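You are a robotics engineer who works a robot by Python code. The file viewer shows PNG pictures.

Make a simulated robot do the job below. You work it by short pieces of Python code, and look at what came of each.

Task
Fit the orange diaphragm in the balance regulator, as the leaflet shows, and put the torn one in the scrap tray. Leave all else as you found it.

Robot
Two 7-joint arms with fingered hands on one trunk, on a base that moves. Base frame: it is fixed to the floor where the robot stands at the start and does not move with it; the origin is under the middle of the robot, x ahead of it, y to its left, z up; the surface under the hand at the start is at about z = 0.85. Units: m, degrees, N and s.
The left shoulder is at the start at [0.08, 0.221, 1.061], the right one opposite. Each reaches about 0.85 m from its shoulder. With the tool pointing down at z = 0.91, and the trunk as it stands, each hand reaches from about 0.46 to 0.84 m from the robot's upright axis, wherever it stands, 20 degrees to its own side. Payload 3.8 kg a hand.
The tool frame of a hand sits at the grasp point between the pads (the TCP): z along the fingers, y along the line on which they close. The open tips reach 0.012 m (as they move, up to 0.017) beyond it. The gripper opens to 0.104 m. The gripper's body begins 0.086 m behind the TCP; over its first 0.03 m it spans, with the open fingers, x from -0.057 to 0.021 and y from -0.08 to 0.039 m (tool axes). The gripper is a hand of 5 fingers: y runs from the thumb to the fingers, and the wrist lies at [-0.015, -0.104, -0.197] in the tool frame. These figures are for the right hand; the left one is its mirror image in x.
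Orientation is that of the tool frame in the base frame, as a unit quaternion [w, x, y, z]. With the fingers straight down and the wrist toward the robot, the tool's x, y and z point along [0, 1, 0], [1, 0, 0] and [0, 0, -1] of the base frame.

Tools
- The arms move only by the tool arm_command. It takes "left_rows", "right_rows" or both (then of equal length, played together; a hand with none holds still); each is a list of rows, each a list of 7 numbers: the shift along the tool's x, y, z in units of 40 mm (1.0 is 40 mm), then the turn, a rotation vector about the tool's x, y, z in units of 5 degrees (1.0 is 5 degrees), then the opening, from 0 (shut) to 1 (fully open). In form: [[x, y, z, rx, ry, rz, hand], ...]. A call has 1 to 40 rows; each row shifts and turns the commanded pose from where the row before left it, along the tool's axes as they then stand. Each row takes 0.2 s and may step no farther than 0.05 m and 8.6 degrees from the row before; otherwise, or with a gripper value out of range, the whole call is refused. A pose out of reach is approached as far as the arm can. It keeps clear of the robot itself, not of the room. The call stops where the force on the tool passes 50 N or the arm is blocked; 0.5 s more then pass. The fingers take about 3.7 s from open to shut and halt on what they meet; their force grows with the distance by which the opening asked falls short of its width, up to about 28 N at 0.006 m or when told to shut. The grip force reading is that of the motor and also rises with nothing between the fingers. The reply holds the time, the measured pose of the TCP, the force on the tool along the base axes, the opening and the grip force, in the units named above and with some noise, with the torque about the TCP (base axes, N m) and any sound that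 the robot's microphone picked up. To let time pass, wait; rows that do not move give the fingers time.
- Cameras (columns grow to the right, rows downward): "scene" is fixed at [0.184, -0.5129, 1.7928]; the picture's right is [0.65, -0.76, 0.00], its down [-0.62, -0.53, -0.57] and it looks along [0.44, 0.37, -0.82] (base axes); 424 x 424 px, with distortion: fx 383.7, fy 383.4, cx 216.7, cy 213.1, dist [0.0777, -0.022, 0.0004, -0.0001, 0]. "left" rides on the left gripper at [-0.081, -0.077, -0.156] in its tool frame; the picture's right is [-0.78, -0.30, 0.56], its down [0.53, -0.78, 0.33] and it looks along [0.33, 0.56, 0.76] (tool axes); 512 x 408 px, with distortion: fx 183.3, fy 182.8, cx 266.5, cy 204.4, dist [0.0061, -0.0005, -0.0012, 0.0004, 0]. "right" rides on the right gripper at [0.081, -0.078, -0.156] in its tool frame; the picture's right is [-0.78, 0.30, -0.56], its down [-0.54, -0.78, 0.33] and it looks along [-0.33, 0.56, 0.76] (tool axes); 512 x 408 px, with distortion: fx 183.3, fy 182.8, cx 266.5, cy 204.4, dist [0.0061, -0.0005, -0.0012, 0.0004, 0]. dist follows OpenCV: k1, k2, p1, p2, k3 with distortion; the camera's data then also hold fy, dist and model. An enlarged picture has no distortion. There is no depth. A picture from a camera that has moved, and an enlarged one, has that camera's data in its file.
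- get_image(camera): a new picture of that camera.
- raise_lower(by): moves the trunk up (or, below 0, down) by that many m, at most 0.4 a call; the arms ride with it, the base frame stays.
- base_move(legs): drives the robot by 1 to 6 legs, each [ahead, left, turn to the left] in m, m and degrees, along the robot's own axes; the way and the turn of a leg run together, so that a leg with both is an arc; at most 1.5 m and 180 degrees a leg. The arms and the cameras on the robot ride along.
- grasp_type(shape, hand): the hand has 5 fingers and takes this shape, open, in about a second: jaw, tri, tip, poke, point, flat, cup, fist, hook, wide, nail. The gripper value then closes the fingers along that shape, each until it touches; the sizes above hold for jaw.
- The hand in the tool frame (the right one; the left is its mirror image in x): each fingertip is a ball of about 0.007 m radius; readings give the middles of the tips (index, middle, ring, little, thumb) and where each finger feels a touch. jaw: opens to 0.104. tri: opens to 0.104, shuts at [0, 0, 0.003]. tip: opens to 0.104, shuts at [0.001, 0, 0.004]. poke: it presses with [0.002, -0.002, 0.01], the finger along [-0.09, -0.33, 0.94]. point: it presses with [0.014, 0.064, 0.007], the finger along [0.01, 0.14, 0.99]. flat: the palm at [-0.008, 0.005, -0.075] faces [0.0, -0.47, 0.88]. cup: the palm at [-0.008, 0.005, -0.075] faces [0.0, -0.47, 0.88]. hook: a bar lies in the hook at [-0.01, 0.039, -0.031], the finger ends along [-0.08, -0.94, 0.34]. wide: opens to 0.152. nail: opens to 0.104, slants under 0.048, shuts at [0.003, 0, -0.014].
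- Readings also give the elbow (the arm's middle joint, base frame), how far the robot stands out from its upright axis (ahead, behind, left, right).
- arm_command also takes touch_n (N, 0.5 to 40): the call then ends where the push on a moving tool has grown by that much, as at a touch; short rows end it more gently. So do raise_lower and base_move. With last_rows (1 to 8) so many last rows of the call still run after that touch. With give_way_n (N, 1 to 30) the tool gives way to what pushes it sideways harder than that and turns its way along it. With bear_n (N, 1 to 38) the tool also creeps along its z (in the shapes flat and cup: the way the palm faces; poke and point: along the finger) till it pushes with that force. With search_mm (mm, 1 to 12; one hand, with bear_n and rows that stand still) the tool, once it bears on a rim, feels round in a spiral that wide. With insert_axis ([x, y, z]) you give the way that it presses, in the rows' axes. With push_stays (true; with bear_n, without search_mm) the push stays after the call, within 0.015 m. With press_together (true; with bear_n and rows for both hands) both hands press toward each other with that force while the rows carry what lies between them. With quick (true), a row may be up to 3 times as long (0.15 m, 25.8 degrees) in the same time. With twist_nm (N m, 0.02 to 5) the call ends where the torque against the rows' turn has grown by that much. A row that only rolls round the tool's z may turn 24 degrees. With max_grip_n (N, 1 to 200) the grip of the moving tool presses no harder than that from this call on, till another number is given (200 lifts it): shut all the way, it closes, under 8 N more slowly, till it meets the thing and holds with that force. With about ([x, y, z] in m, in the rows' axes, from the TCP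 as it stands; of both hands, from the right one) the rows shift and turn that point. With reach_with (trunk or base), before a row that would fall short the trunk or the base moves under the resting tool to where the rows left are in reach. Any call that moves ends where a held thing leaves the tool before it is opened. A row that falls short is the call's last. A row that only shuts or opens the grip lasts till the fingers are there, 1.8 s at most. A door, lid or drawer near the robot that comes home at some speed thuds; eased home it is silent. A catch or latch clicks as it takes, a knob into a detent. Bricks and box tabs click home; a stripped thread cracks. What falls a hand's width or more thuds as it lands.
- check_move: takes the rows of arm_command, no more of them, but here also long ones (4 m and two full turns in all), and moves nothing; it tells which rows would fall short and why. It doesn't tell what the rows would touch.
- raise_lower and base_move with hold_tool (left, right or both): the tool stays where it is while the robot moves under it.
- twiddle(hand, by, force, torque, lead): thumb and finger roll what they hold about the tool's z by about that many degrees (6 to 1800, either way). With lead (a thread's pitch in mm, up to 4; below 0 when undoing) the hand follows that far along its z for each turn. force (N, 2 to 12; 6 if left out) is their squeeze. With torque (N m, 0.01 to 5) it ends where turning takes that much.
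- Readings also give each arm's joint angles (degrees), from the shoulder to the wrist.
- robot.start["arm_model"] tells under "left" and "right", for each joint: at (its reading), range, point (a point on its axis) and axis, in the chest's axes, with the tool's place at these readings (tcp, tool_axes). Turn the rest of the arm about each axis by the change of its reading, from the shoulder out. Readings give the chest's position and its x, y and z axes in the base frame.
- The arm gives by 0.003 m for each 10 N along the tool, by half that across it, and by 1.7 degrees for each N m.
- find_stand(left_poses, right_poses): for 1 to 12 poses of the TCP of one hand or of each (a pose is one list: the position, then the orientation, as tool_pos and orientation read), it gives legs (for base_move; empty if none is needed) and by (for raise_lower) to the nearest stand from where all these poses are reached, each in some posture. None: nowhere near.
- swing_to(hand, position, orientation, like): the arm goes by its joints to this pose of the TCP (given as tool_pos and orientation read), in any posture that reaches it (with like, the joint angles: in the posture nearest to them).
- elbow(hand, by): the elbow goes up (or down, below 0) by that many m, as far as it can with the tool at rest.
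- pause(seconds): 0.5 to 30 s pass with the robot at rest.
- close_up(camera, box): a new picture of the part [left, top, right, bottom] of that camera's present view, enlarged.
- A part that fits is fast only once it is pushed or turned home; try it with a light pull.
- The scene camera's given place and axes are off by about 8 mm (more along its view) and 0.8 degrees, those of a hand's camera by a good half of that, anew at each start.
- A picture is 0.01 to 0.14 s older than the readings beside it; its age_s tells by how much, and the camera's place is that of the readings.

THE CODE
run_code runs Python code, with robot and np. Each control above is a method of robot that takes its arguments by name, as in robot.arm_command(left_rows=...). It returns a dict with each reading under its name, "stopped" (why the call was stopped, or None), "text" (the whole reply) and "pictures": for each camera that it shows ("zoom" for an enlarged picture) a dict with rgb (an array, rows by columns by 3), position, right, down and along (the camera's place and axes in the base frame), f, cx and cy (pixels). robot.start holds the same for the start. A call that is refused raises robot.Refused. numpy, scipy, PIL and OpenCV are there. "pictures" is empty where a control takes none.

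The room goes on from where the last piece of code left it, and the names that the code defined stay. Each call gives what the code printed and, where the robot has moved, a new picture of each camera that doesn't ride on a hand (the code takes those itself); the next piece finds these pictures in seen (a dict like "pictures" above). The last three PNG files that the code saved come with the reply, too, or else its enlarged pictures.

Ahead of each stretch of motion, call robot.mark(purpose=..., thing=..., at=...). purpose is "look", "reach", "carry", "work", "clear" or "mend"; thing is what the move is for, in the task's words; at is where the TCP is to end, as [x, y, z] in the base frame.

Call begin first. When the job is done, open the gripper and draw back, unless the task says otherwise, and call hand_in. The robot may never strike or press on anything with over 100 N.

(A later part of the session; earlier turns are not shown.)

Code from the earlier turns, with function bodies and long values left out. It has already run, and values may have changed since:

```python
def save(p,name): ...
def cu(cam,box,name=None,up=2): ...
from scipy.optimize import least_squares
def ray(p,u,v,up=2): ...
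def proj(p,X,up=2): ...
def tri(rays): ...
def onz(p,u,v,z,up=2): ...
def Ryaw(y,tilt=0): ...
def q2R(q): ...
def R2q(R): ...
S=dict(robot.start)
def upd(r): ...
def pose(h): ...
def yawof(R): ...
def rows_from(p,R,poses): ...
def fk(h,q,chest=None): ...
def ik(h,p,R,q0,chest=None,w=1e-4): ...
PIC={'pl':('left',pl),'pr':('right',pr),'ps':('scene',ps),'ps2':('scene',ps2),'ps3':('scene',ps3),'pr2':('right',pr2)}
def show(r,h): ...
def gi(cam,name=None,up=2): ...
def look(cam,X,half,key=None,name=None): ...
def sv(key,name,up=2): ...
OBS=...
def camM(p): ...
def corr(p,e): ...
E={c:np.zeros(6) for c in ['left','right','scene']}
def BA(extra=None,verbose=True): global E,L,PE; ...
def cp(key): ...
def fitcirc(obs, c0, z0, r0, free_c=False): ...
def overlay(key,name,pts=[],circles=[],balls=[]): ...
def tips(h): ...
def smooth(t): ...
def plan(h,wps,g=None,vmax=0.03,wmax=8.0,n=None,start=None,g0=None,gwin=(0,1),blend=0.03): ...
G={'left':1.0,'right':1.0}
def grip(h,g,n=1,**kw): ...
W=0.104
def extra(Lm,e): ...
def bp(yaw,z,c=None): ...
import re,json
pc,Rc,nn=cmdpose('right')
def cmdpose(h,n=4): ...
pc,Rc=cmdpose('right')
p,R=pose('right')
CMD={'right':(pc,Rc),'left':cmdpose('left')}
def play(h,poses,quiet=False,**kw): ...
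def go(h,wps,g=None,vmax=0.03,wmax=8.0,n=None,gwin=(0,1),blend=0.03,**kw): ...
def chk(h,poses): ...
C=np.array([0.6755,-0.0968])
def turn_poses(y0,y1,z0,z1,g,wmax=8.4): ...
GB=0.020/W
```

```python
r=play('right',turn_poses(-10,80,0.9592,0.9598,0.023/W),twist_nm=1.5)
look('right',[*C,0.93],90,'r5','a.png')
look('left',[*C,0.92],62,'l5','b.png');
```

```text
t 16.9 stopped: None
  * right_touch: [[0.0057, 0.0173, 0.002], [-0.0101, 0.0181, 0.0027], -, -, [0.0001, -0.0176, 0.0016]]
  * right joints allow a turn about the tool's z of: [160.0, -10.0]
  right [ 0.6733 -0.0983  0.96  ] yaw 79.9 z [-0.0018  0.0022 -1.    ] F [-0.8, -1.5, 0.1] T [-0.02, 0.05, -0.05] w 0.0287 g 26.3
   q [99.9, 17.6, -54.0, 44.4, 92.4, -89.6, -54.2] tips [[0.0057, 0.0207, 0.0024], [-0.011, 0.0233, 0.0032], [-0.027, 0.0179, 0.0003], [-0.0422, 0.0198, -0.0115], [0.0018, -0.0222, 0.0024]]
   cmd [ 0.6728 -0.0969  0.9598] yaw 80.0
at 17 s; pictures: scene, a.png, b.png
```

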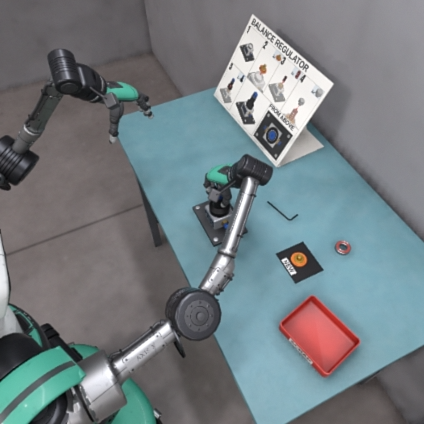

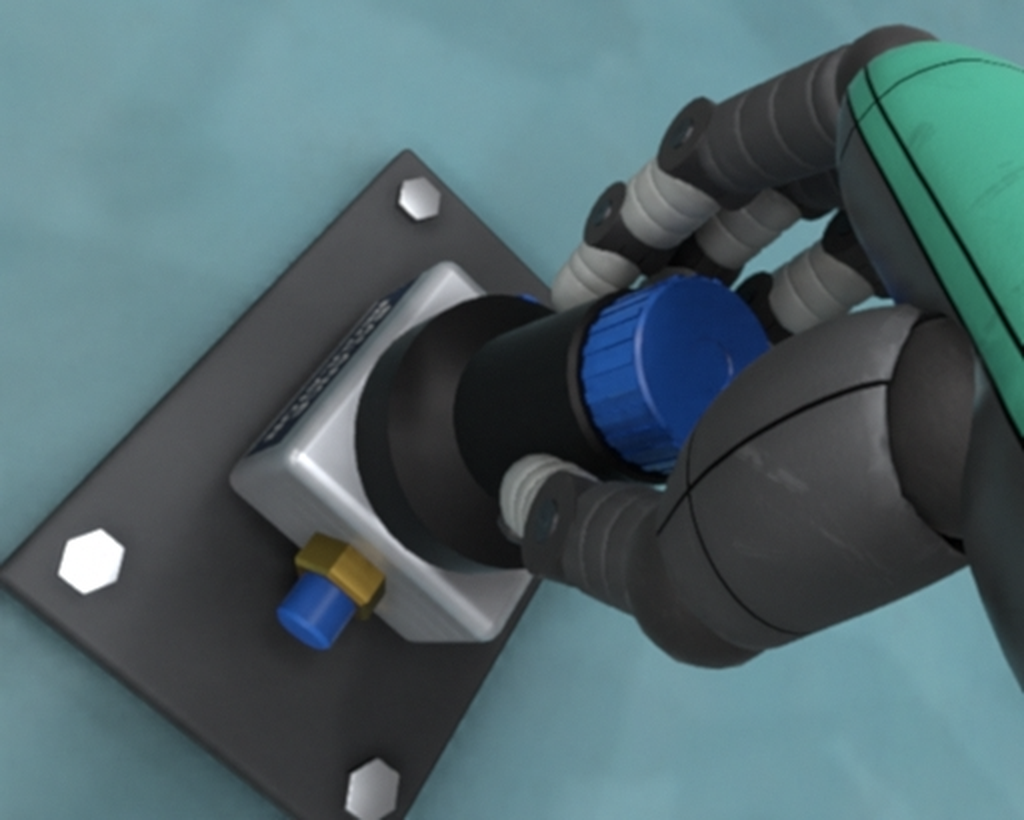

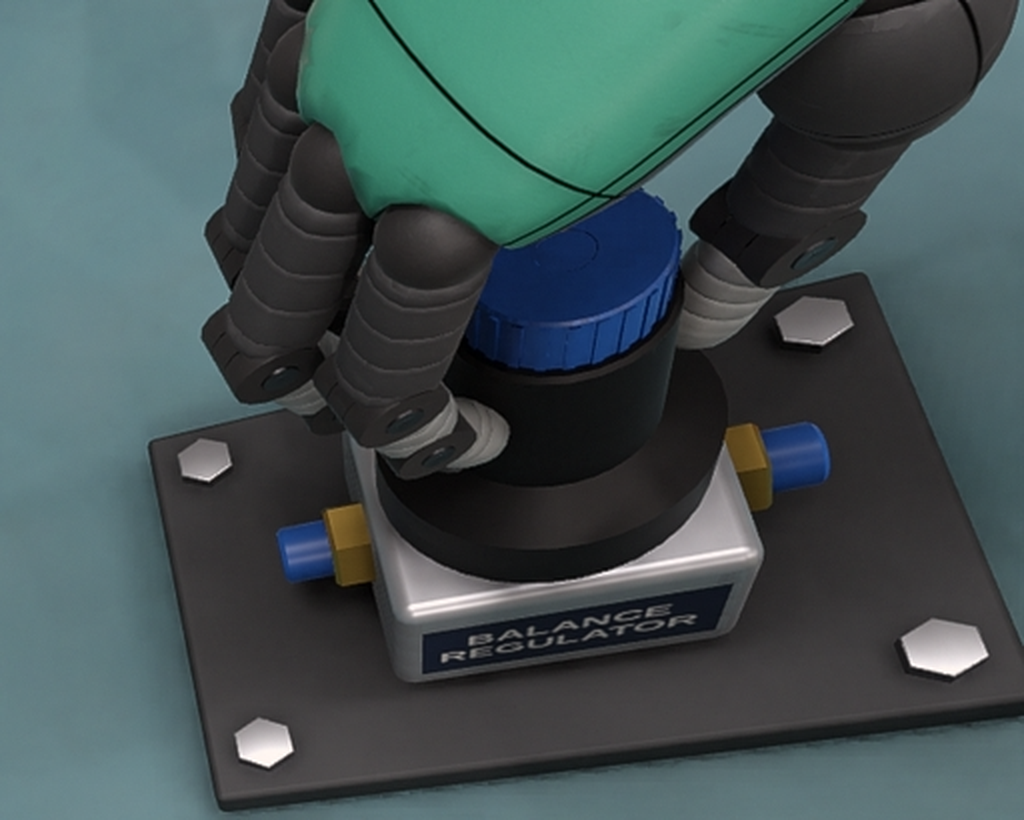

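```python
OBS['r4']=dict(A=(321,187),C=(478,753),D=(86.5,426.5))
OBS['r5']=dict(D=(419.5,198),C=(92,560.5),B=(373,790))
OBS['l5']=dict(A=(205,459),B=(815,320),C=(944,646),D=(264,742))
BA(extra,False); print(L['knob'],PE['r4'],PE['r5'])
def axz(key,uv):
    o,d=ray(cp(key),*uv); t=(L['knob'][:2]-o[:2])@d[:2]/(d[:2]@d[:2]); return o+t*d
print(axz('pl',(485,201)),axz('l5',(567,248)))
GO=0.048/W; GB=0.026/W
def regrip(y0,y1,z,z1=None):
    z1=z if z1 is None else z1
    return [(*bp(y0,z),GO)]+turn_poses(y0,y1,z,z1,GO)+[(*bp(y1,z1),GB)]
z=0.9598
r=play('right',regrip(80,-40,z)+turn_poses(-40,80,z,z+0.001,GB))
look('left',[*C,0.92],62,'l6','b.png');
```

```text
cost 57.38254582162509
[ 0.6758 -0.0965  0.9897] [ 0.0001 -0.      0.0001  0.0003  0.0009 -0.0006] [-0.0001 -0.0002 -0.0001  0.0012 -0.0007  0.0008]
[ 0.6758 -0.0965  0.9896] [ 0.6757 -0.0966  0.9914]
t 26.0 stopped: None
  * right_touch: [[0.0043, 0.0165, 0.0035], [-0.0094, 0.0178, 0.005], -, -, [0.0, -0.016, 0.003]]
  * right joints allow a turn about the tool's z of: [160.0, -10.0]
  right [ 0.6715 -0.0991  0.962 ] yaw 79.9 z [-0.0018  0.0022 -1.    ] F [-1.9, -2.6, -0.6] T [-0.03, 0.03, -0.03] w 0.0284 g 12.5
   q [101.0, 17.9, -56.2, 44.0, 94.5, -89.0, -54.2] tips [[0.0058, 0.0215, 0.0042], [-0.0109, 0.0232, 0.0032], [-0.0272, 0.017, -0.0003], [-0.0431, 0.0204, -0.0122], [0.001, -0.022, 0.0035]]
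   cmd [ 0.6728 -0.0969  0.9608] yaw 80.0
at 26 s; pictures: scene, b.png
```

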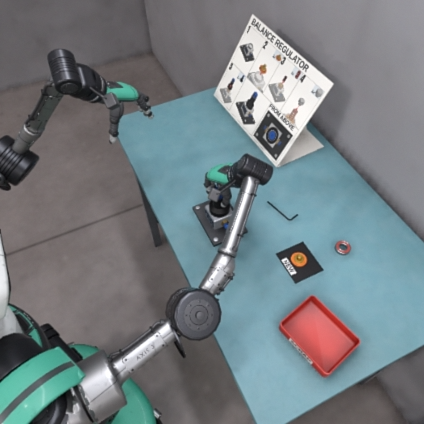

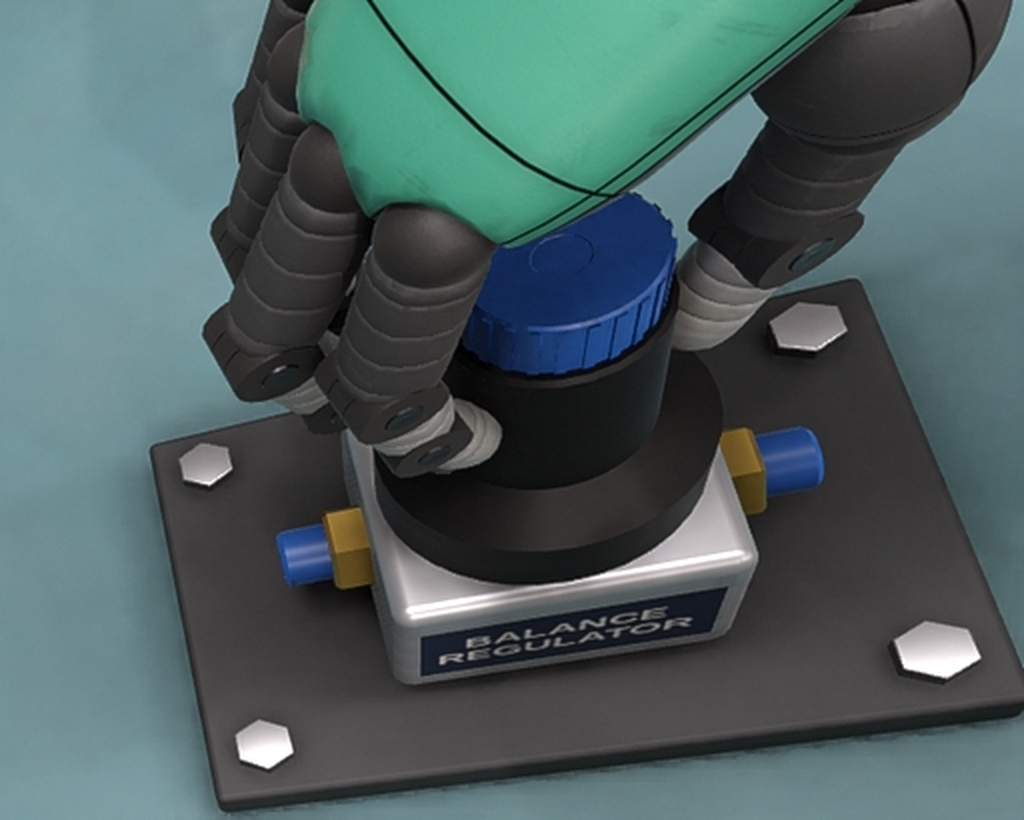

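```python
def refine(key,obs):
    c,p=PIC[key]
    def f(x):
        q=corr(p,E[c]+x)
        return np.r_[(proj(q,np.array([L[n] for n in obs]))-np.array(list(obs.values()))).ravel(),x[:3]/0.0003,x[3:]/np.radians(0.08)]
    s=least_squares(f,np.zeros(6),x_scale=0.001); PE[key]=s.x
    return np.abs(s.fun[:-6]).max().round(1),s.x
print(refine('l6',dict(A=(206,464),B=(808,325.5),C=(936,649),D=(264,743.5))))
print(axz('l6',(560.5,254)))
for k,t,b in [('l5',[(560,548),(450,533),(670,505)],[(545,581),(450,563),(640,556)]),('l6',[(560,549),(450,536),(670,503)],[(545,582),(450,565),(640,554)]),('pl',[(450,491),(298,390),(643,355),(600,283)],[(450,524),(360,503),(560,492)])]:
    print(k,[np.linalg.norm(onz(cp(k),*uv,0.905)[:2]-L['knob'][:2]).round(4) for uv in b])
PIC['s6']=('scene',cu('scene',[180,168,260,248],'a.png'))
look('right',[*C,0.93],90,'r6','b.png');
```

```text
(np.float64(0.5), array([ 0.0001, -0.0002, -0.0001,  0.0011,  0.0014, -0.0012]))
[ 0.6761 -0.0962  0.9918]
l5 [np.float64(0.0282), np.float64(0.0277), np.float64(0.0286)]
l6 [np.float64(0.0278), np.float64(0.0273), np.float64(0.0281)]
pl [np.float64(0.0287), np.float64(0.0285), np.float64(0.028)]
at 26 s; pictures: a.png, b.png
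```

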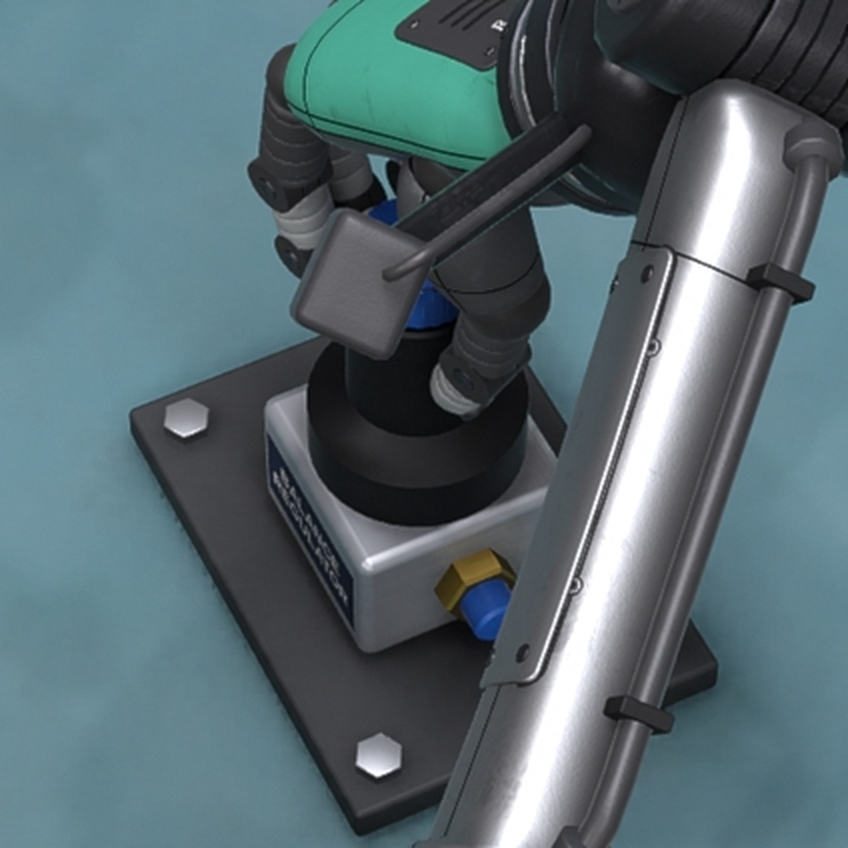

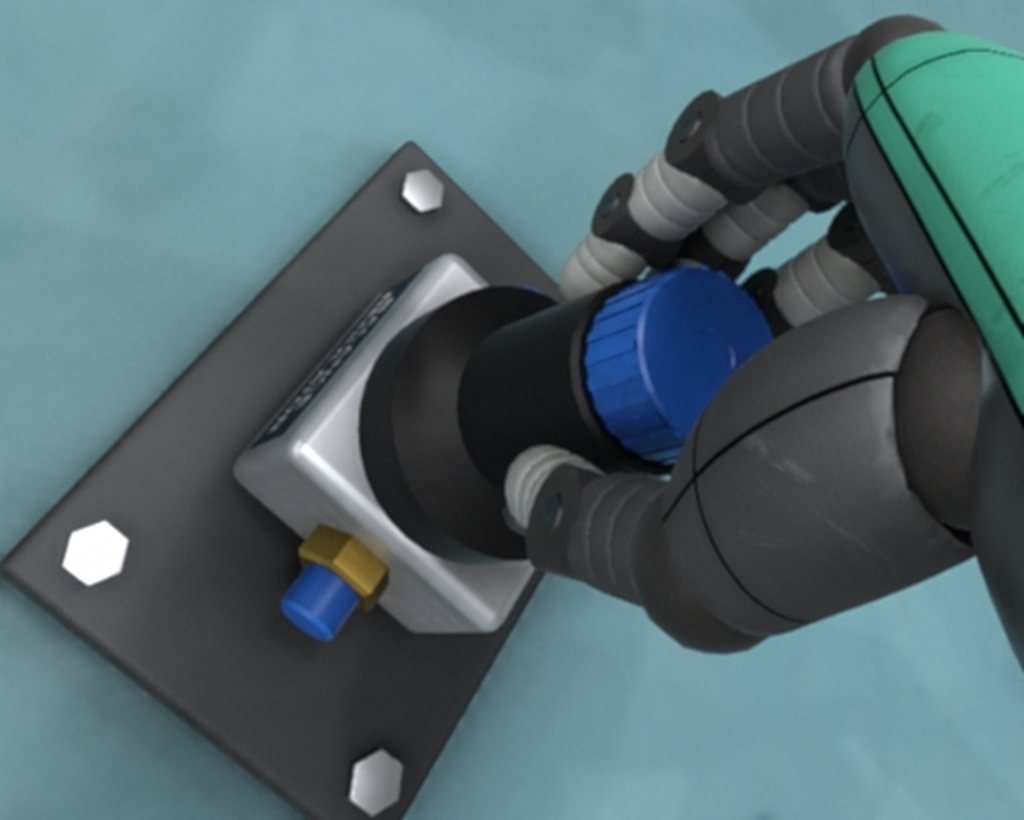

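```python
GB=0.024/W
total=240
def undo_stroke(z,ya=-55,yb=80):
    global total
    zc=CMD['right'][0][2]
    rise=0.002*(yb-ya)/360
    P=turn_poses(ya,yb,z,z+rise,GB)
    n=len(P)
    P=[(p+np.array([0,0,0.0022*np.clip((i-(n-6))/5,0,1)]),R,g) for i,(p,R,g) in enumerate(P)]
    r=play('right',regrip(yb,ya,zc,z)+P); total+=yb-ya
    return r
r=undo_stroke(0.960)
PIC['s7']=('scene',cu('scene',[180,168,260,248],'a.png'))
PIC['l7']=('left',cu('left',[359,122,483,221],'b.png'))
```

```text
t 35.9 stopped: None
  * right_touch: [[0.0047, 0.0183, 0.0044], [-0.0085, 0.0182, 0.0036], -, -, [0.0002, -0.017, 0.0032]]
  * right joints allow a turn about the tool's z of: [160.0, -10.0]
  right [ 0.672  -0.0983  0.9611] yaw 79.8 z [-0.004   0.0004 -1.    ] F [-0.1, -6.2, -2.0] T [-0.05, -0.01, -0.06] w 0.0281 g 20.4
   q [101.2, 18.1, -57.3, 44.0, 95.2, -88.6, -54.2] tips [[0.007, 0.0219, 0.0047], [-0.0112, 0.0226, 0.003], [-0.0278, 0.0185, 0.0014], [-0.0428, 0.0206, -0.012], [0.001, -0.022, 0.0035]]
   cmd [ 0.6728 -0.0969  0.9629] yaw 80.0
at 36 s; pictures: scene, a.png, b.png
```

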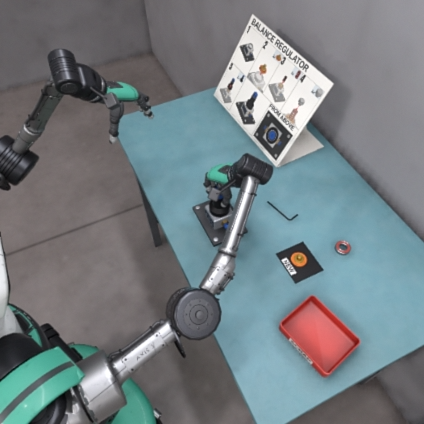

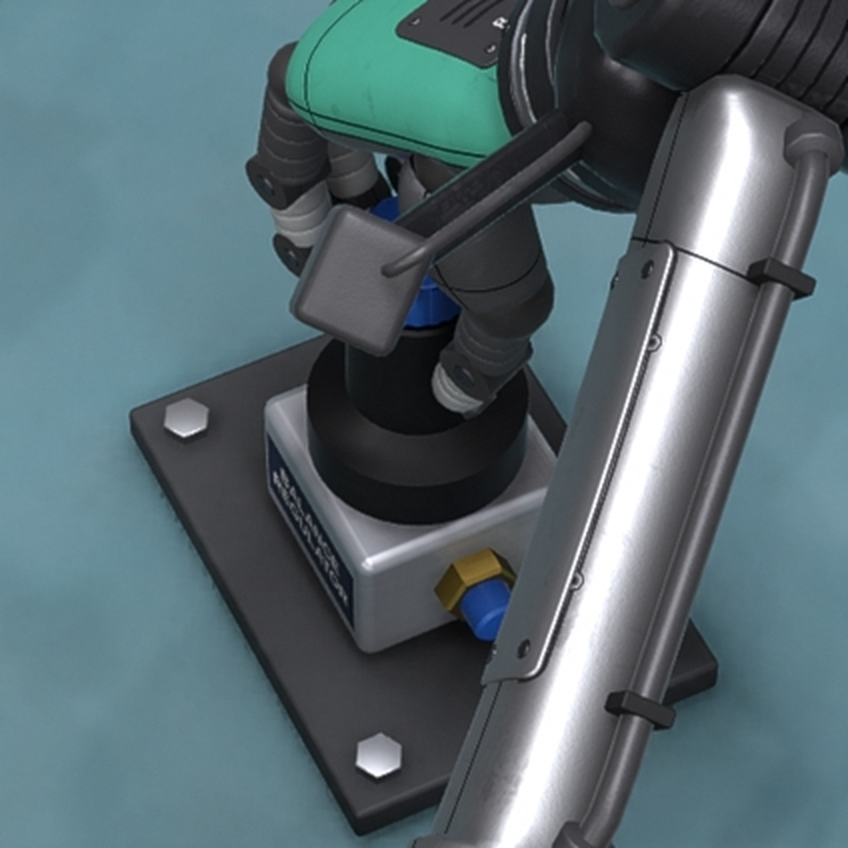

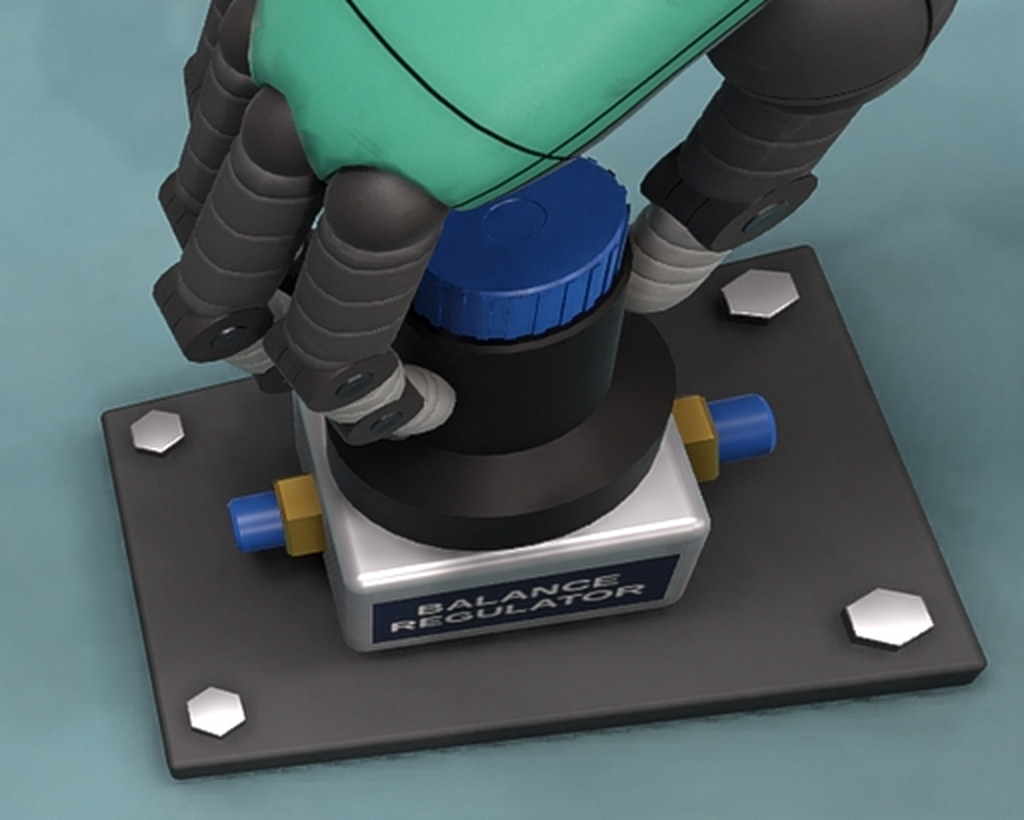

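```python
OFF=np.array([-0.0026,0.0016,0])
def undo_stroke(z,ya=-55,yb=80,pull=0.0035):
    global total
    zc=CMD['right'][0][2]
    rise=0.002*(yb-ya)/360
    P=turn_poses(ya,yb,z,z+rise,GB)
    n=len(P)
    P=[(p+np.array([0,0,pull*np.clip((i-(n-6))/5,0,1)]),R,g) for i,(p,R,g) in enumerate(P)]
    r=play('right',regrip(yb,ya,zc,z)+P); total+=yb-ya
    return r
def skirt(p):
    g=p['rgb'].astype(float).mean(2)[:,200:212].mean(1)
    seg=g[245:272]; lo=np.median(g[248:254]); 
    i=np.argmax(seg>lo+25); return 245+i-1+(lo+25-seg[i-1])/(seg[i]-seg[i-1])
for k in ['s_reg2','s3','s6','s7']: print(k,skirt(PIC[k][1]))
r=undo_stroke(0.9608)
PIC['s8']=('scene',cu('scene',[180,168,260,248],'a.png')); print(total,skirt(PIC['s8'][1]))
```

```text
s_reg2 264.0994983277592
s3 264.1587528604119
s6 262.57120253164555
s7 261.92419080068146
t 46.9 stopped: None
  * right_touch: [[0.0042, 0.0172, 0.0039], [-0.0099, 0.0174, 0.0046], -, -, [0.0003, -0.0164, 0.0014]]
  * right joints allow a turn about the tool's z of: [160.0, -10.0]
  right [ 0.6721 -0.098   0.963 ] yaw 79.9 z [ 0.0042  0.0016 -1.    ] F [-2.4, -4.7, -3.7] T [-0.11, 0.01, -0.04] w 0.0288 g 22.6
   q [101.1, 18.2, -57.2, 44.0, 95.2, -88.4, -54.5] tips [[0.0058, 0.0214, 0.0035], [-0.0109, 0.023, 0.0044], [-0.0274, 0.0188, 0.0013], [-0.0428, 0.0206, -0.012], [0.0014, -0.0216, 0.0027]]
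   cmd [ 0.6727 -0.0979  0.965 ] yaw 80.0
510 261.2589655172414
at 47 s; pictures: scene, a.png
```

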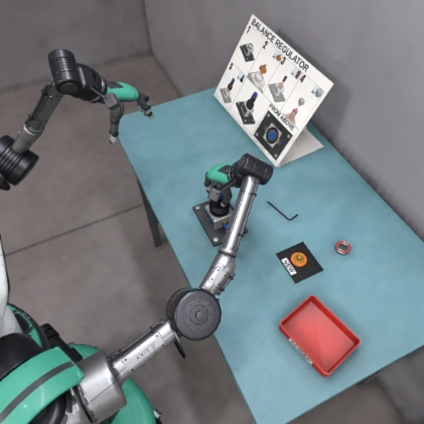

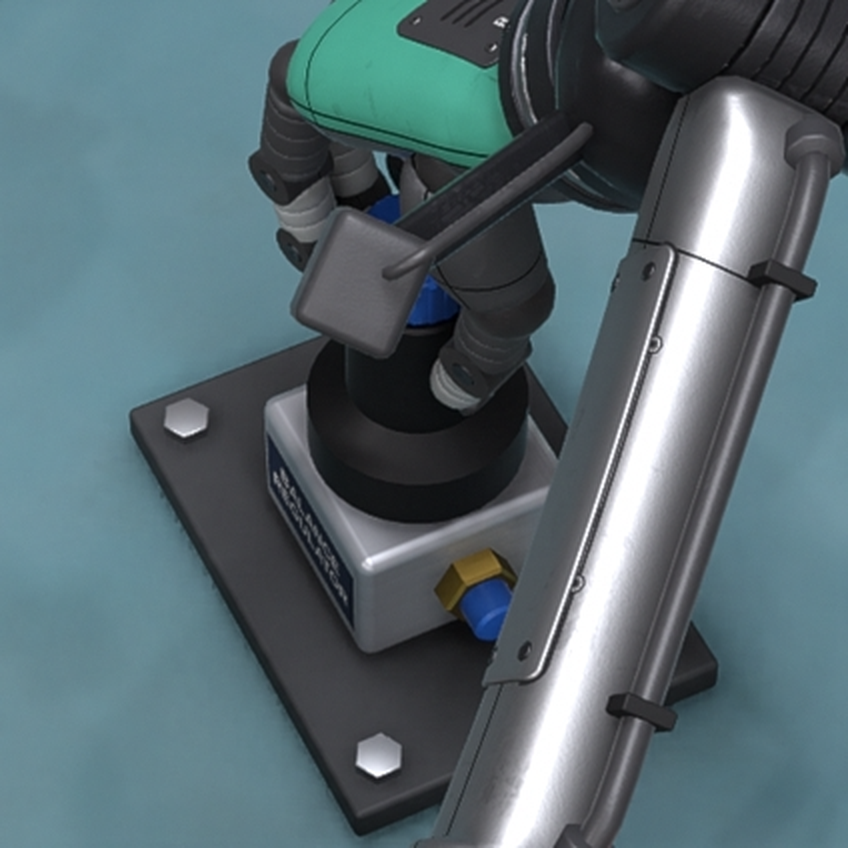

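```python
last=skirt(PIC['s8'][1])
for i in range(3):
    r=undo_stroke(0.959+0.0016*total/360)
    PIC['s9']=('scene',cu('scene',[180,168,260,248],'a.png')); s=skirt(PIC['s9'][1]); print(total,s)
    if r['stopped'] or not (0.35<last-s<1.2) or r['right_contact_force'][2]>-1.3: break
    last=s
PIC['l9']=('left',cu('left',[359,122,483,221],'b.png'))
```

```text
t 57.6 stopped: None
  * right_touch: [[0.0036, 0.0182, 0.0048], [-0.0091, 0.0188, 0.0039], -, -, [0.0017, -0.0163, 0.0038]]
  * right joints allow a turn about the tool's z of: [160.0, -10.0]
  right [ 0.6713 -0.0995  0.9639] yaw 79.9 z [-0.0002 -0.002  -1.    ] F [-5.1, -4.4, -3.5] T [-0.08, 0.03, -0.05] w 0.0281 g 19.7
   q [101.0, 17.7, -56.4, 43.4, 94.3, -89.0, -54.5] tips [[0.0058, 0.0214, 0.0035], [-0.0109, 0.023, 0.0044], [-0.0278, 0.0183, 0.001], [-0.0425, 0.02, -0.0131], [0.0014, -0.0218, 0.0029]]
   cmd [ 0.6727 -0.0979  0.9655] yaw 80.0
645 260.5690359477124
t 68.2 stopped: None
  * right_touch: [[0.005, 0.0161, 0.004], [-0.0084, 0.0169, 0.0036], -, -, [0.0019, -0.017, 0.0027]]
  * right joints allow a turn about the tool's z of: [160.0, -10.0]
  right [ 0.6724 -0.0967  0.9627] yaw 80.1 z [-0.004   0.0003 -1.    ] F [-10.3, -2.6, -4.5] T [-0.06, 0.08, -0.07] w 0.0276 g 16.5
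   q [101.2, 17.1, -56.5, 42.5, 94.5, -89.1, -54.9] tips [[0.0062, 0.0215, 0.004], [-0.0107, 0.0217, 0.0043], [-0.0278, 0.0183, 0.001], [-0.0428, 0.0197, -0.012], [0.0032, -0.0215, 0.0032]]
   cmd [ 0.6727 -0.0979  0.9661] yaw 80.0
780 259.82287644787647
t 78.6 stopped: None
  * right_touch: [[0.0056, 0.0154, 0.0032], [-0.01, 0.0187, 0.0041], -, -, [0.0002, -0.0161, 0.0016]]
  * right joints allow a turn about the tool's z of: [160.0, -10.0]
  right [ 0.6706 -0.0975  0.9633] yaw 80.0 z [-0.0065 -0.0055 -1.    ] F [-13.1, -4.6, -3.1] T [-0.06, 0.05, -0.07] w 0.029 g 21.8
   q [101.0, 17.0, -55.8, 43.0, 93.5, -89.6, -54.3] tips [[0.0075, 0.0192, 0.0025], [-0.0092, 0.0234, 0.0035], [-0.0282, 0.017, 0.0001], [-0.0428, 0.0197, -0.012], [0.0029, -0.0207, 0.0012]]
   cmd [ 0.6727 -0.0979  0.9667] yaw 80.0
915 258.9989816700611
at 79 s; pictures: scene, a.png, b.png
```

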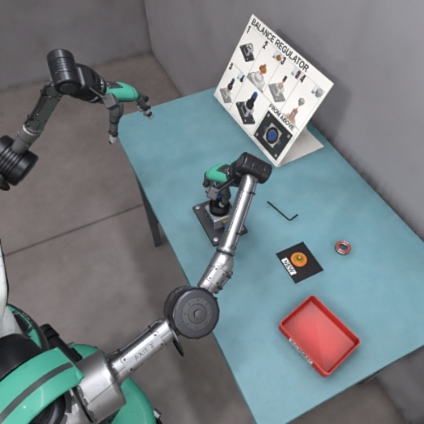

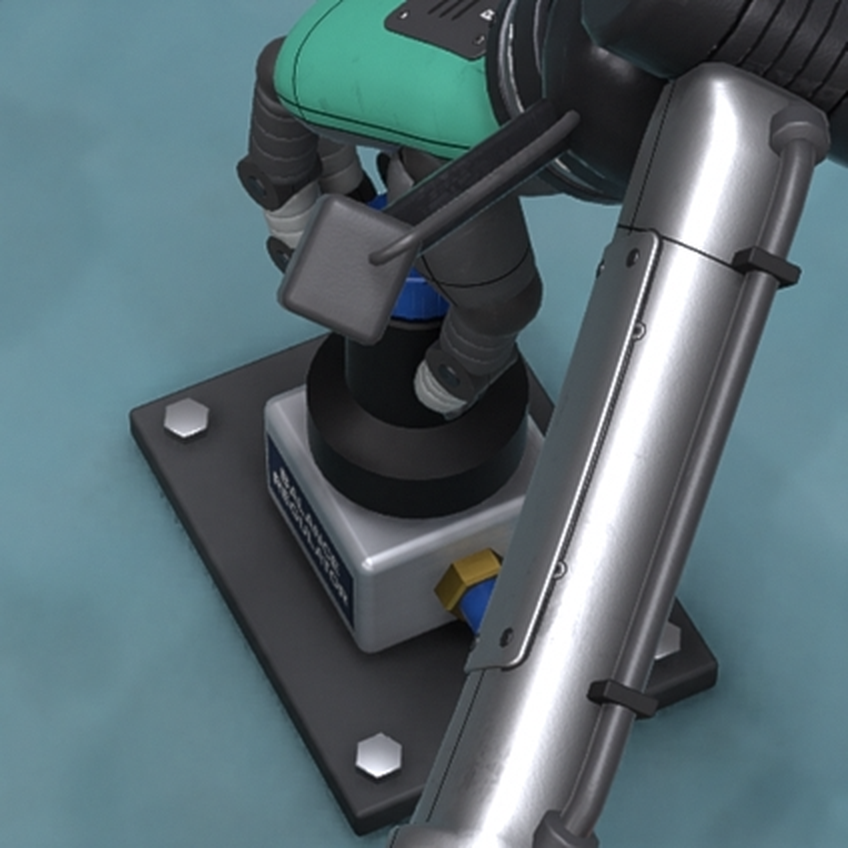

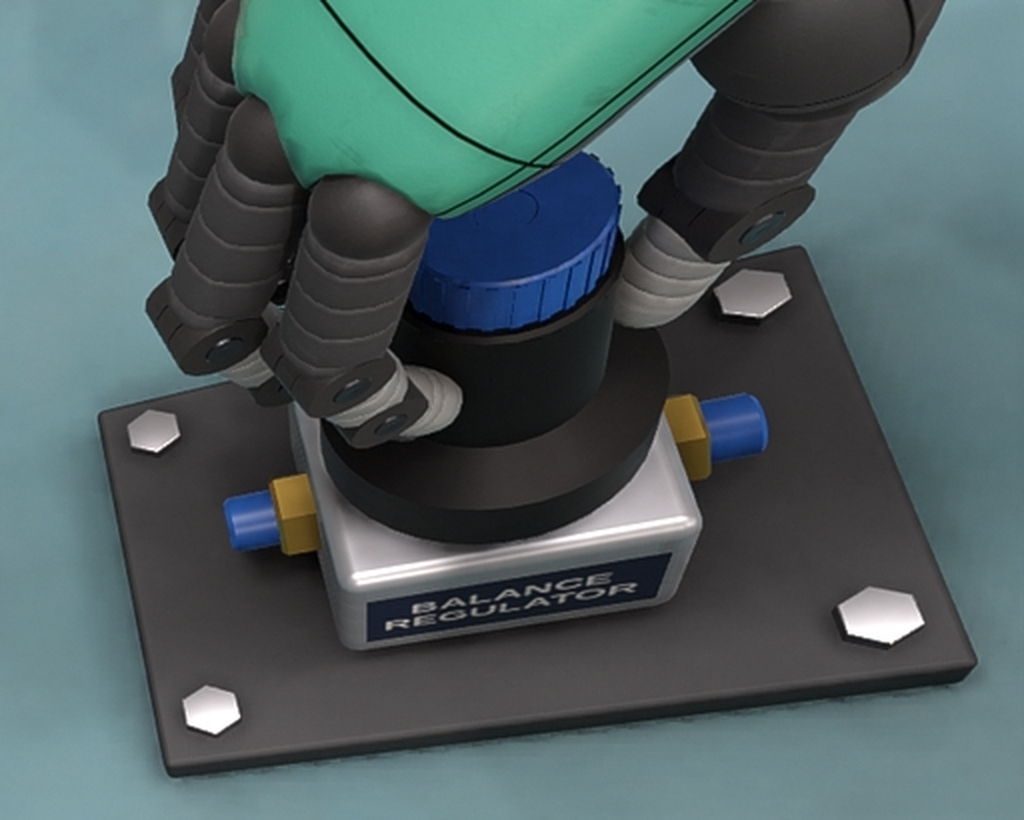

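```python
print(S['text'])
print(cmdpose('right'),CMD['right'])
look('right',[*C,0.93],90,'r9')
overlay('r9','a.png',pts=[L[n] for n in 'ABCD'],balls=[(t,0.007) for t in tips('right')])
overlay('l9','b.png',pts=[L[n] for n in 'ABCD'],balls=[(t,0.007) for t in tips('right')])
```

```text
time: 78.6
left_tool_pos: [0.5959, 0.1173, 1.1437]
left_orientation: [0.0, 0.707, 0.707, 0.001]
left_contact_force: [0.2, 0.0, 0.2]
left_torque: [0.02, 0.03, 0.0]
left_grip_width: 0.1035
left_grasp_force: 0.0
left_shape: jaw
left_fingertips: [[-0.0057, 0.058, 0.0033], [0.0121, 0.0585, 0.0032], [0.0289, 0.0599, 0.0], [0.0429, 0.0572, -0.0198], [-0.0003, -0.0592, 0.0017]]
left_joint angles: [105.2, 19.3, -39.2, 82.1, 47.0, -115.1, 37.1]
left_elbow: [0.3611, 0.2979, 1.0915]
right_tool_pos: [0.6706, -0.0975, 0.9633]
right_orientation: [-0.003, 0.087, 0.996, -0.003]
right_contact_force: [-13.1, -4.6, -3.1]
right_torque: [-0.06, 0.05, -0.07]
right_grip_width: 0.029
right_grasp_force: 21.8
right_shape: jaw
right_fingertips: [[0.0075, 0.0192, 0.0025], [-0.0092, 0.0234, 0.0035], [-0.0282, 0.017, 0.0001], [-0.0428, 0.0197, -0.012], [0.0029, -0.0207, 0.0012]]
right_touch: [[0.0056, 0.0154, 0.0032], [-0.01, 0.0187, 0.0041], -, -, [0.0002, -0.0161, 0.0016]]
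right_joint angles: [101.0, 17.0, -55.8, 43.0, 93.5, -89.6, -54.3]
right_elbow: [0.3664, -0.2823, 1.0658]
right joints allow a turn about the tool's z of: [160.0, -10.0]
trunk travel left (down, up): [-0.15, 0.306]
robot x, y, heading: [0.0014, -0.0002, -0.2]
stands out: [0.736, 0.321, 0.377, 0.36]
chest position: [0.0394, -0.0015, 1.0711]
chest axes: [[0.9703, 0.0, -0.2417], [0.0002, 1.0, 0.001], [0.2417, -0.001, 0.9703]]
(array([ 0.6749, -0.0936,  0.965 ]), array([[-0.9848,  0.1737, -0.0005],
       [ 0.1737,  0.9848, -0.0003],
       [ 0.0004, -0.0003, -1.    ]])) (array([ 0.6727, -0.0979,  0.9667]), array([[-0.9848,  0.1736,  0.    ],
       [ 0.1736,  0.9848,  0.    ],
       [ 0.    ,  0.    , -1.    ]]))
at 79 s; pictures: scene, a.png, b.png
```

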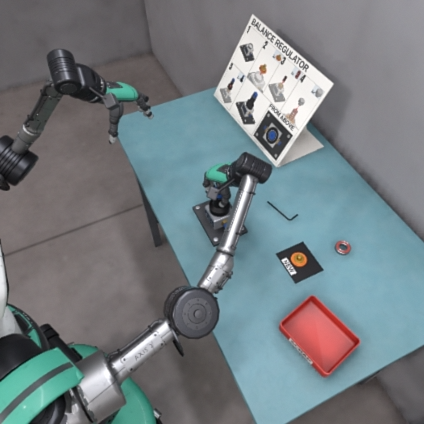

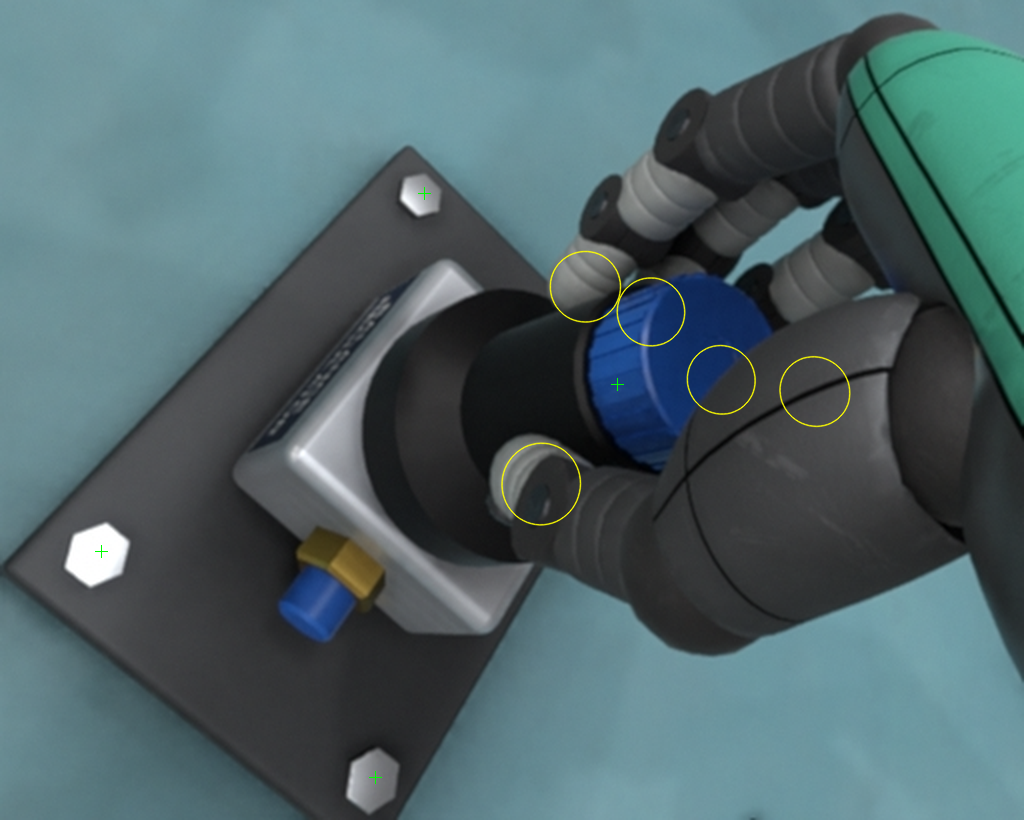

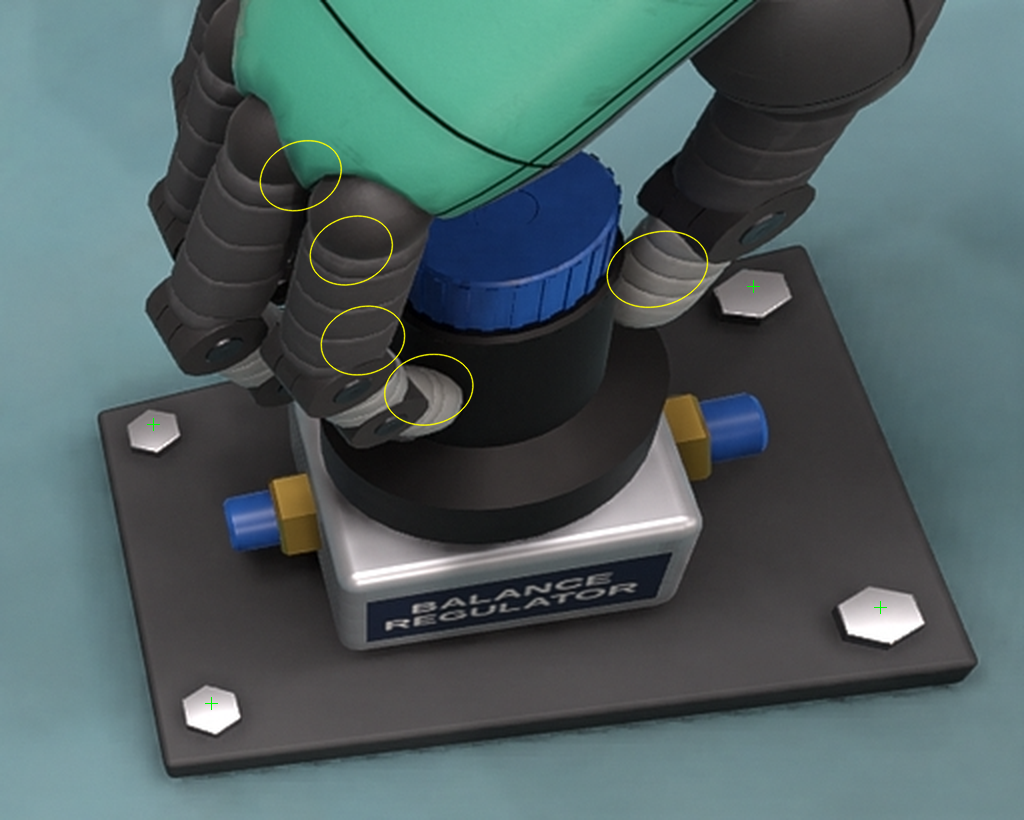

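```python
def play(h,poses,quiet=False,**kw):
    rows=rows_from(*CMD[h],poses)
    r=upd(robot.arm_command(**{h+'_rows':rows},**kw)); G[h]=poses[-1][2]
    CMD[h]=cmdpose(h)
    if not quiet: show(r,h); print('   cmd',CMD[h][0],'yaw %.1f'%yawof(CMD[h][1]),'aim',np.array(poses[-1][0]))
    return r
CMD['right']=cmdpose('right')
r=play('right',[(*bp(80,0.967),GB)])
PIC['s10']=('scene',cu('scene',[180,168,260,248],'a.png')); print(total,skirt(PIC['s10'][1]))
```

```text
t 79.3 stopped: None
  * right_touch: [[0.0043, 0.0158, 0.0039], [-0.0099, 0.0191, 0.004], -, -, [0.0016, -0.0149, 0.0017]]
  * right joints allow a turn about the tool's z of: [160.0, -10.0]
  right [ 0.67   -0.0974  0.9649] yaw 80.4 z [-0.0005 -0.006  -1.    ] F [-9.2, 0.2, -6.6] T [-0.05, 0.05, 0.03] w 0.0272 g 17.4
   q [100.8, 17.8, -55.5, 43.9, 93.7, -89.7, -54.4] tips [[0.0066, 0.0195, 0.0039], [-0.0102, 0.0233, 0.0043], [-0.0282, 0.017, 0.0001], [-0.0428, 0.0197, -0.012], [0.0059, -0.02, 0.0025]]
   cmd [ 0.6724 -0.0975  0.9675] yaw 80.0 aim [ 0.6727 -0.0979  0.967 ]
915 259.0057544757033
at 79 s; pictures: scene, a.png
```

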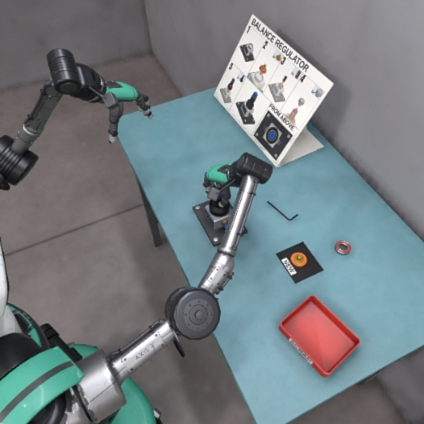

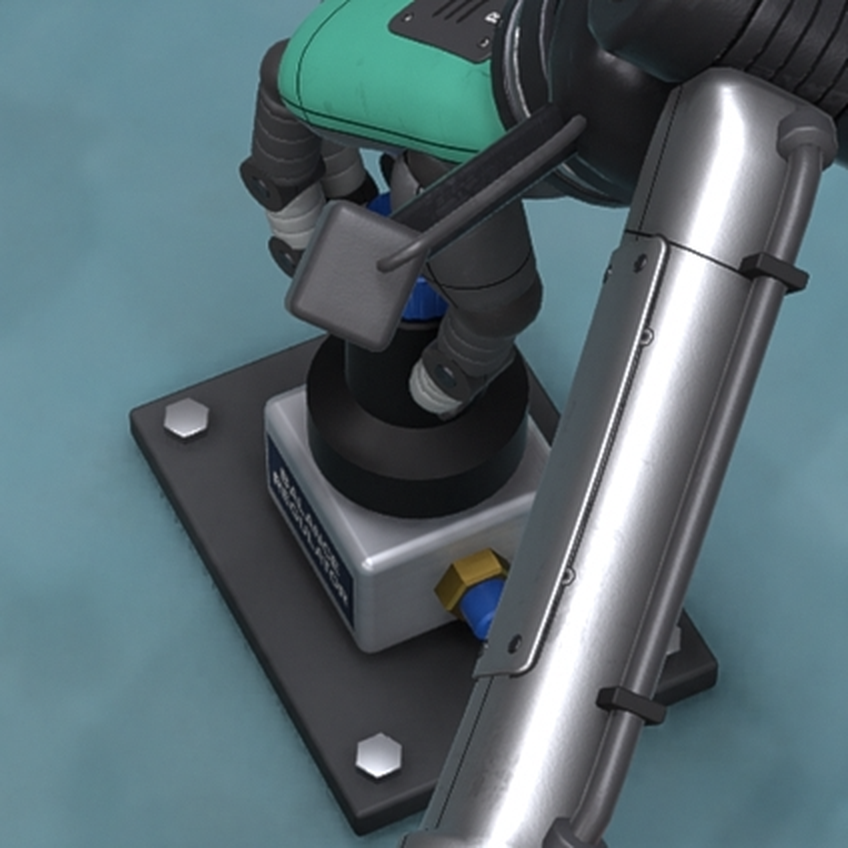

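```python
last=skirt(PIC['s10'][1])
OFF=np.array([-0.0026,0.001,0])
for i in range(2):
    r=undo_stroke(0.959+0.0016*total/360)
    PIC['s11']=('scene',cu('scene',[180,168,260,248],'a.png')); s=skirt(PIC['s11'][1]); print(total,s)
    F=np.array(r['right_contact_force'])
    if r['stopped'] or not (0.35<last-s<1.2) or F[2]>-1.3 or np.linalg.norm(F[:2])>8: break
    last=s
```

```text
t 90.3 stopped: None
  * right_touch: [[0.0059, 0.0192, 0.0037], [-0.0102, 0.0183, 0.0033], -, -, [0.0004, -0.0152, 0.0027]]
  * right joints allow a turn about the tool's z of: [160.0, -10.0]
  right [ 0.6724 -0.099   0.9633] yaw 79.7 z [-0.0081 -0.0013 -1.    ] F [-3.9, -1.1, -4.1] T [0.0, 0.03, -0.03] w 0.0285 g 21.6
   q [101.0, 17.2, -55.0, 42.6, 93.2, -89.8, -54.5] tips [[0.0073, 0.0236, 0.0033], [-0.0108, 0.0224, 0.0034], [-0.0276, 0.0178, 0.0002], [-0.0428, 0.0197, -0.012], [0.001, -0.0208, 0.0022]]
   cmd [ 0.674  -0.0979  0.9657] yaw 80.0 aim [ 0.6728 -0.0973  0.9673]
1050 258.11783439490443
t 99.4 stopped: None
  * right_touch: [[0.0042, 0.0185, 0.0039], [-0.0089, 0.0201, 0.0039], -, -, [0.0001, -0.0152, 0.0014]]
  * right joints allow a turn about the tool's z of: [160.0, -10.0]
  right [ 0.6732 -0.0988  0.9672] yaw 80.2 z [ 0.0003  0.004  -1.    ] F [0.3, -0.4, -1.6] T [-0.01, 0.01, 0.01] w 0.0286 g 21.4
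   q [101.8, 17.1, -56.0, 42.0, 94.4, -89.7, -55.3] tips [[0.0059, 0.0229, 0.0039], [-0.0109, 0.024, 0.0037], [-0.0276, 0.0178, 0.0002], [-0.0428, 0.0197, -0.012], [0.0003, -0.0202, 0.0023]]
   cmd [ 0.6738 -0.0977  0.9677] yaw 80.0 aim [ 0.6728 -0.0973  0.9679]
1185 252.52035513209182
at 99 s; pictures: scene, a.png
```

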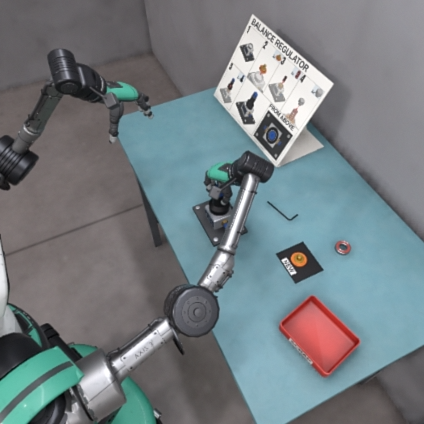

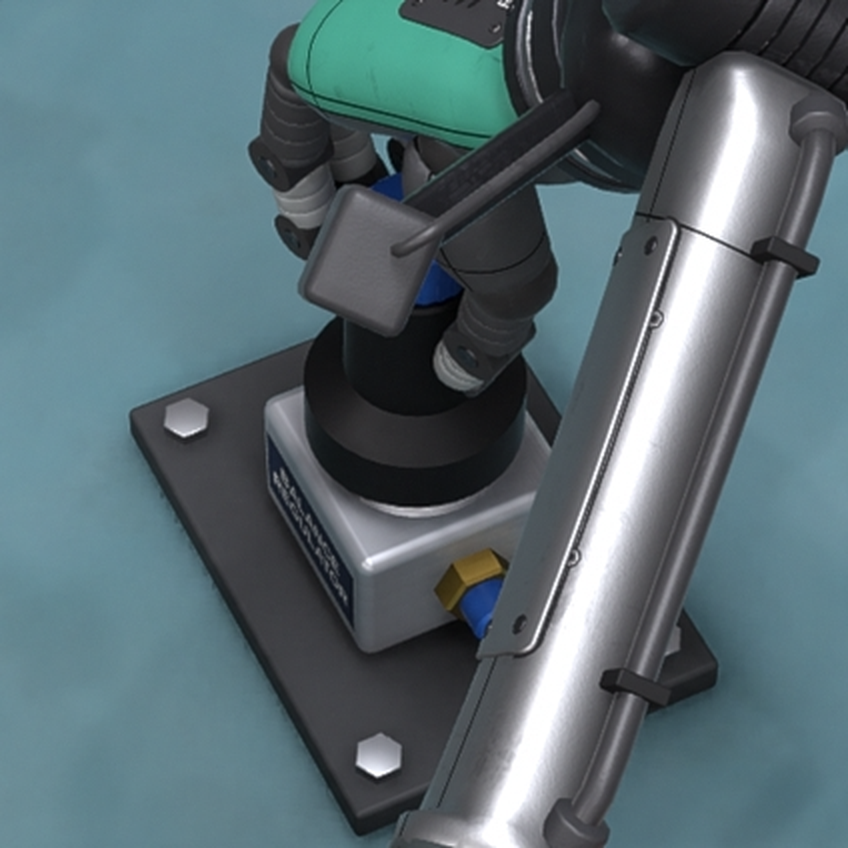

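```python
print(S['right_tool_pos']); FREE_POSE=pose('right')
look('right',[*C,0.93],90,'r12')
pc,Rc=CMD['right']
up=np.array([0.6735,-0.0975,1.045])
P=plan('right',[(up,Ryaw(80))],vmax=0.008,start=CMD['right'])
chk('right',P)
robot.mark(purpose='carry',thing='bonnet of the balance regulator',at=up.tolist())
r=play('right',P)
PIC['s12']=('scene',cu('scene',[175,150,265,240],'a.png'))
look('left',[*C,0.95],62,'l12','b.png')
look('right',[*C,0.95],70,'r13','c.png');
```

```text
[0.6732, -0.0988, 0.9672]
every row is in reach
t 102.3 stopped: None
  * right_touch: [[0.0043, 0.0194, 0.0032], [-0.0097, 0.0195, 0.0038], -, -, [-0.0001, -0.015, 0.0024]]
  * right joints allow a turn about the tool's z of: [150.0, 0.0]
  right [ 0.674  -0.0986  1.0454] yaw 80.1 z [-0.0018  0.0022 -1.    ] F [0.0, 0.4, -0.9] T [-0.05, 0.02, 0.0] w 0.0286 g 20.1
   q [113.4, 9.1, -54.4, 24.8, 93.2, -96.3, -58.9] tips [[0.0059, 0.0229, 0.0039], [-0.012, 0.0245, 0.0049], [-0.0276, 0.0178, 0.0002], [-0.0428, 0.0197, -0.012], [0.0003, -0.0202, 0.0023]]
   cmd [ 0.6738 -0.0978  1.0449] yaw 80.0 aim [ 0.6735 -0.0975  1.045 ]
at 102 s; pictures: scene, a.png, b.png, c.png
```

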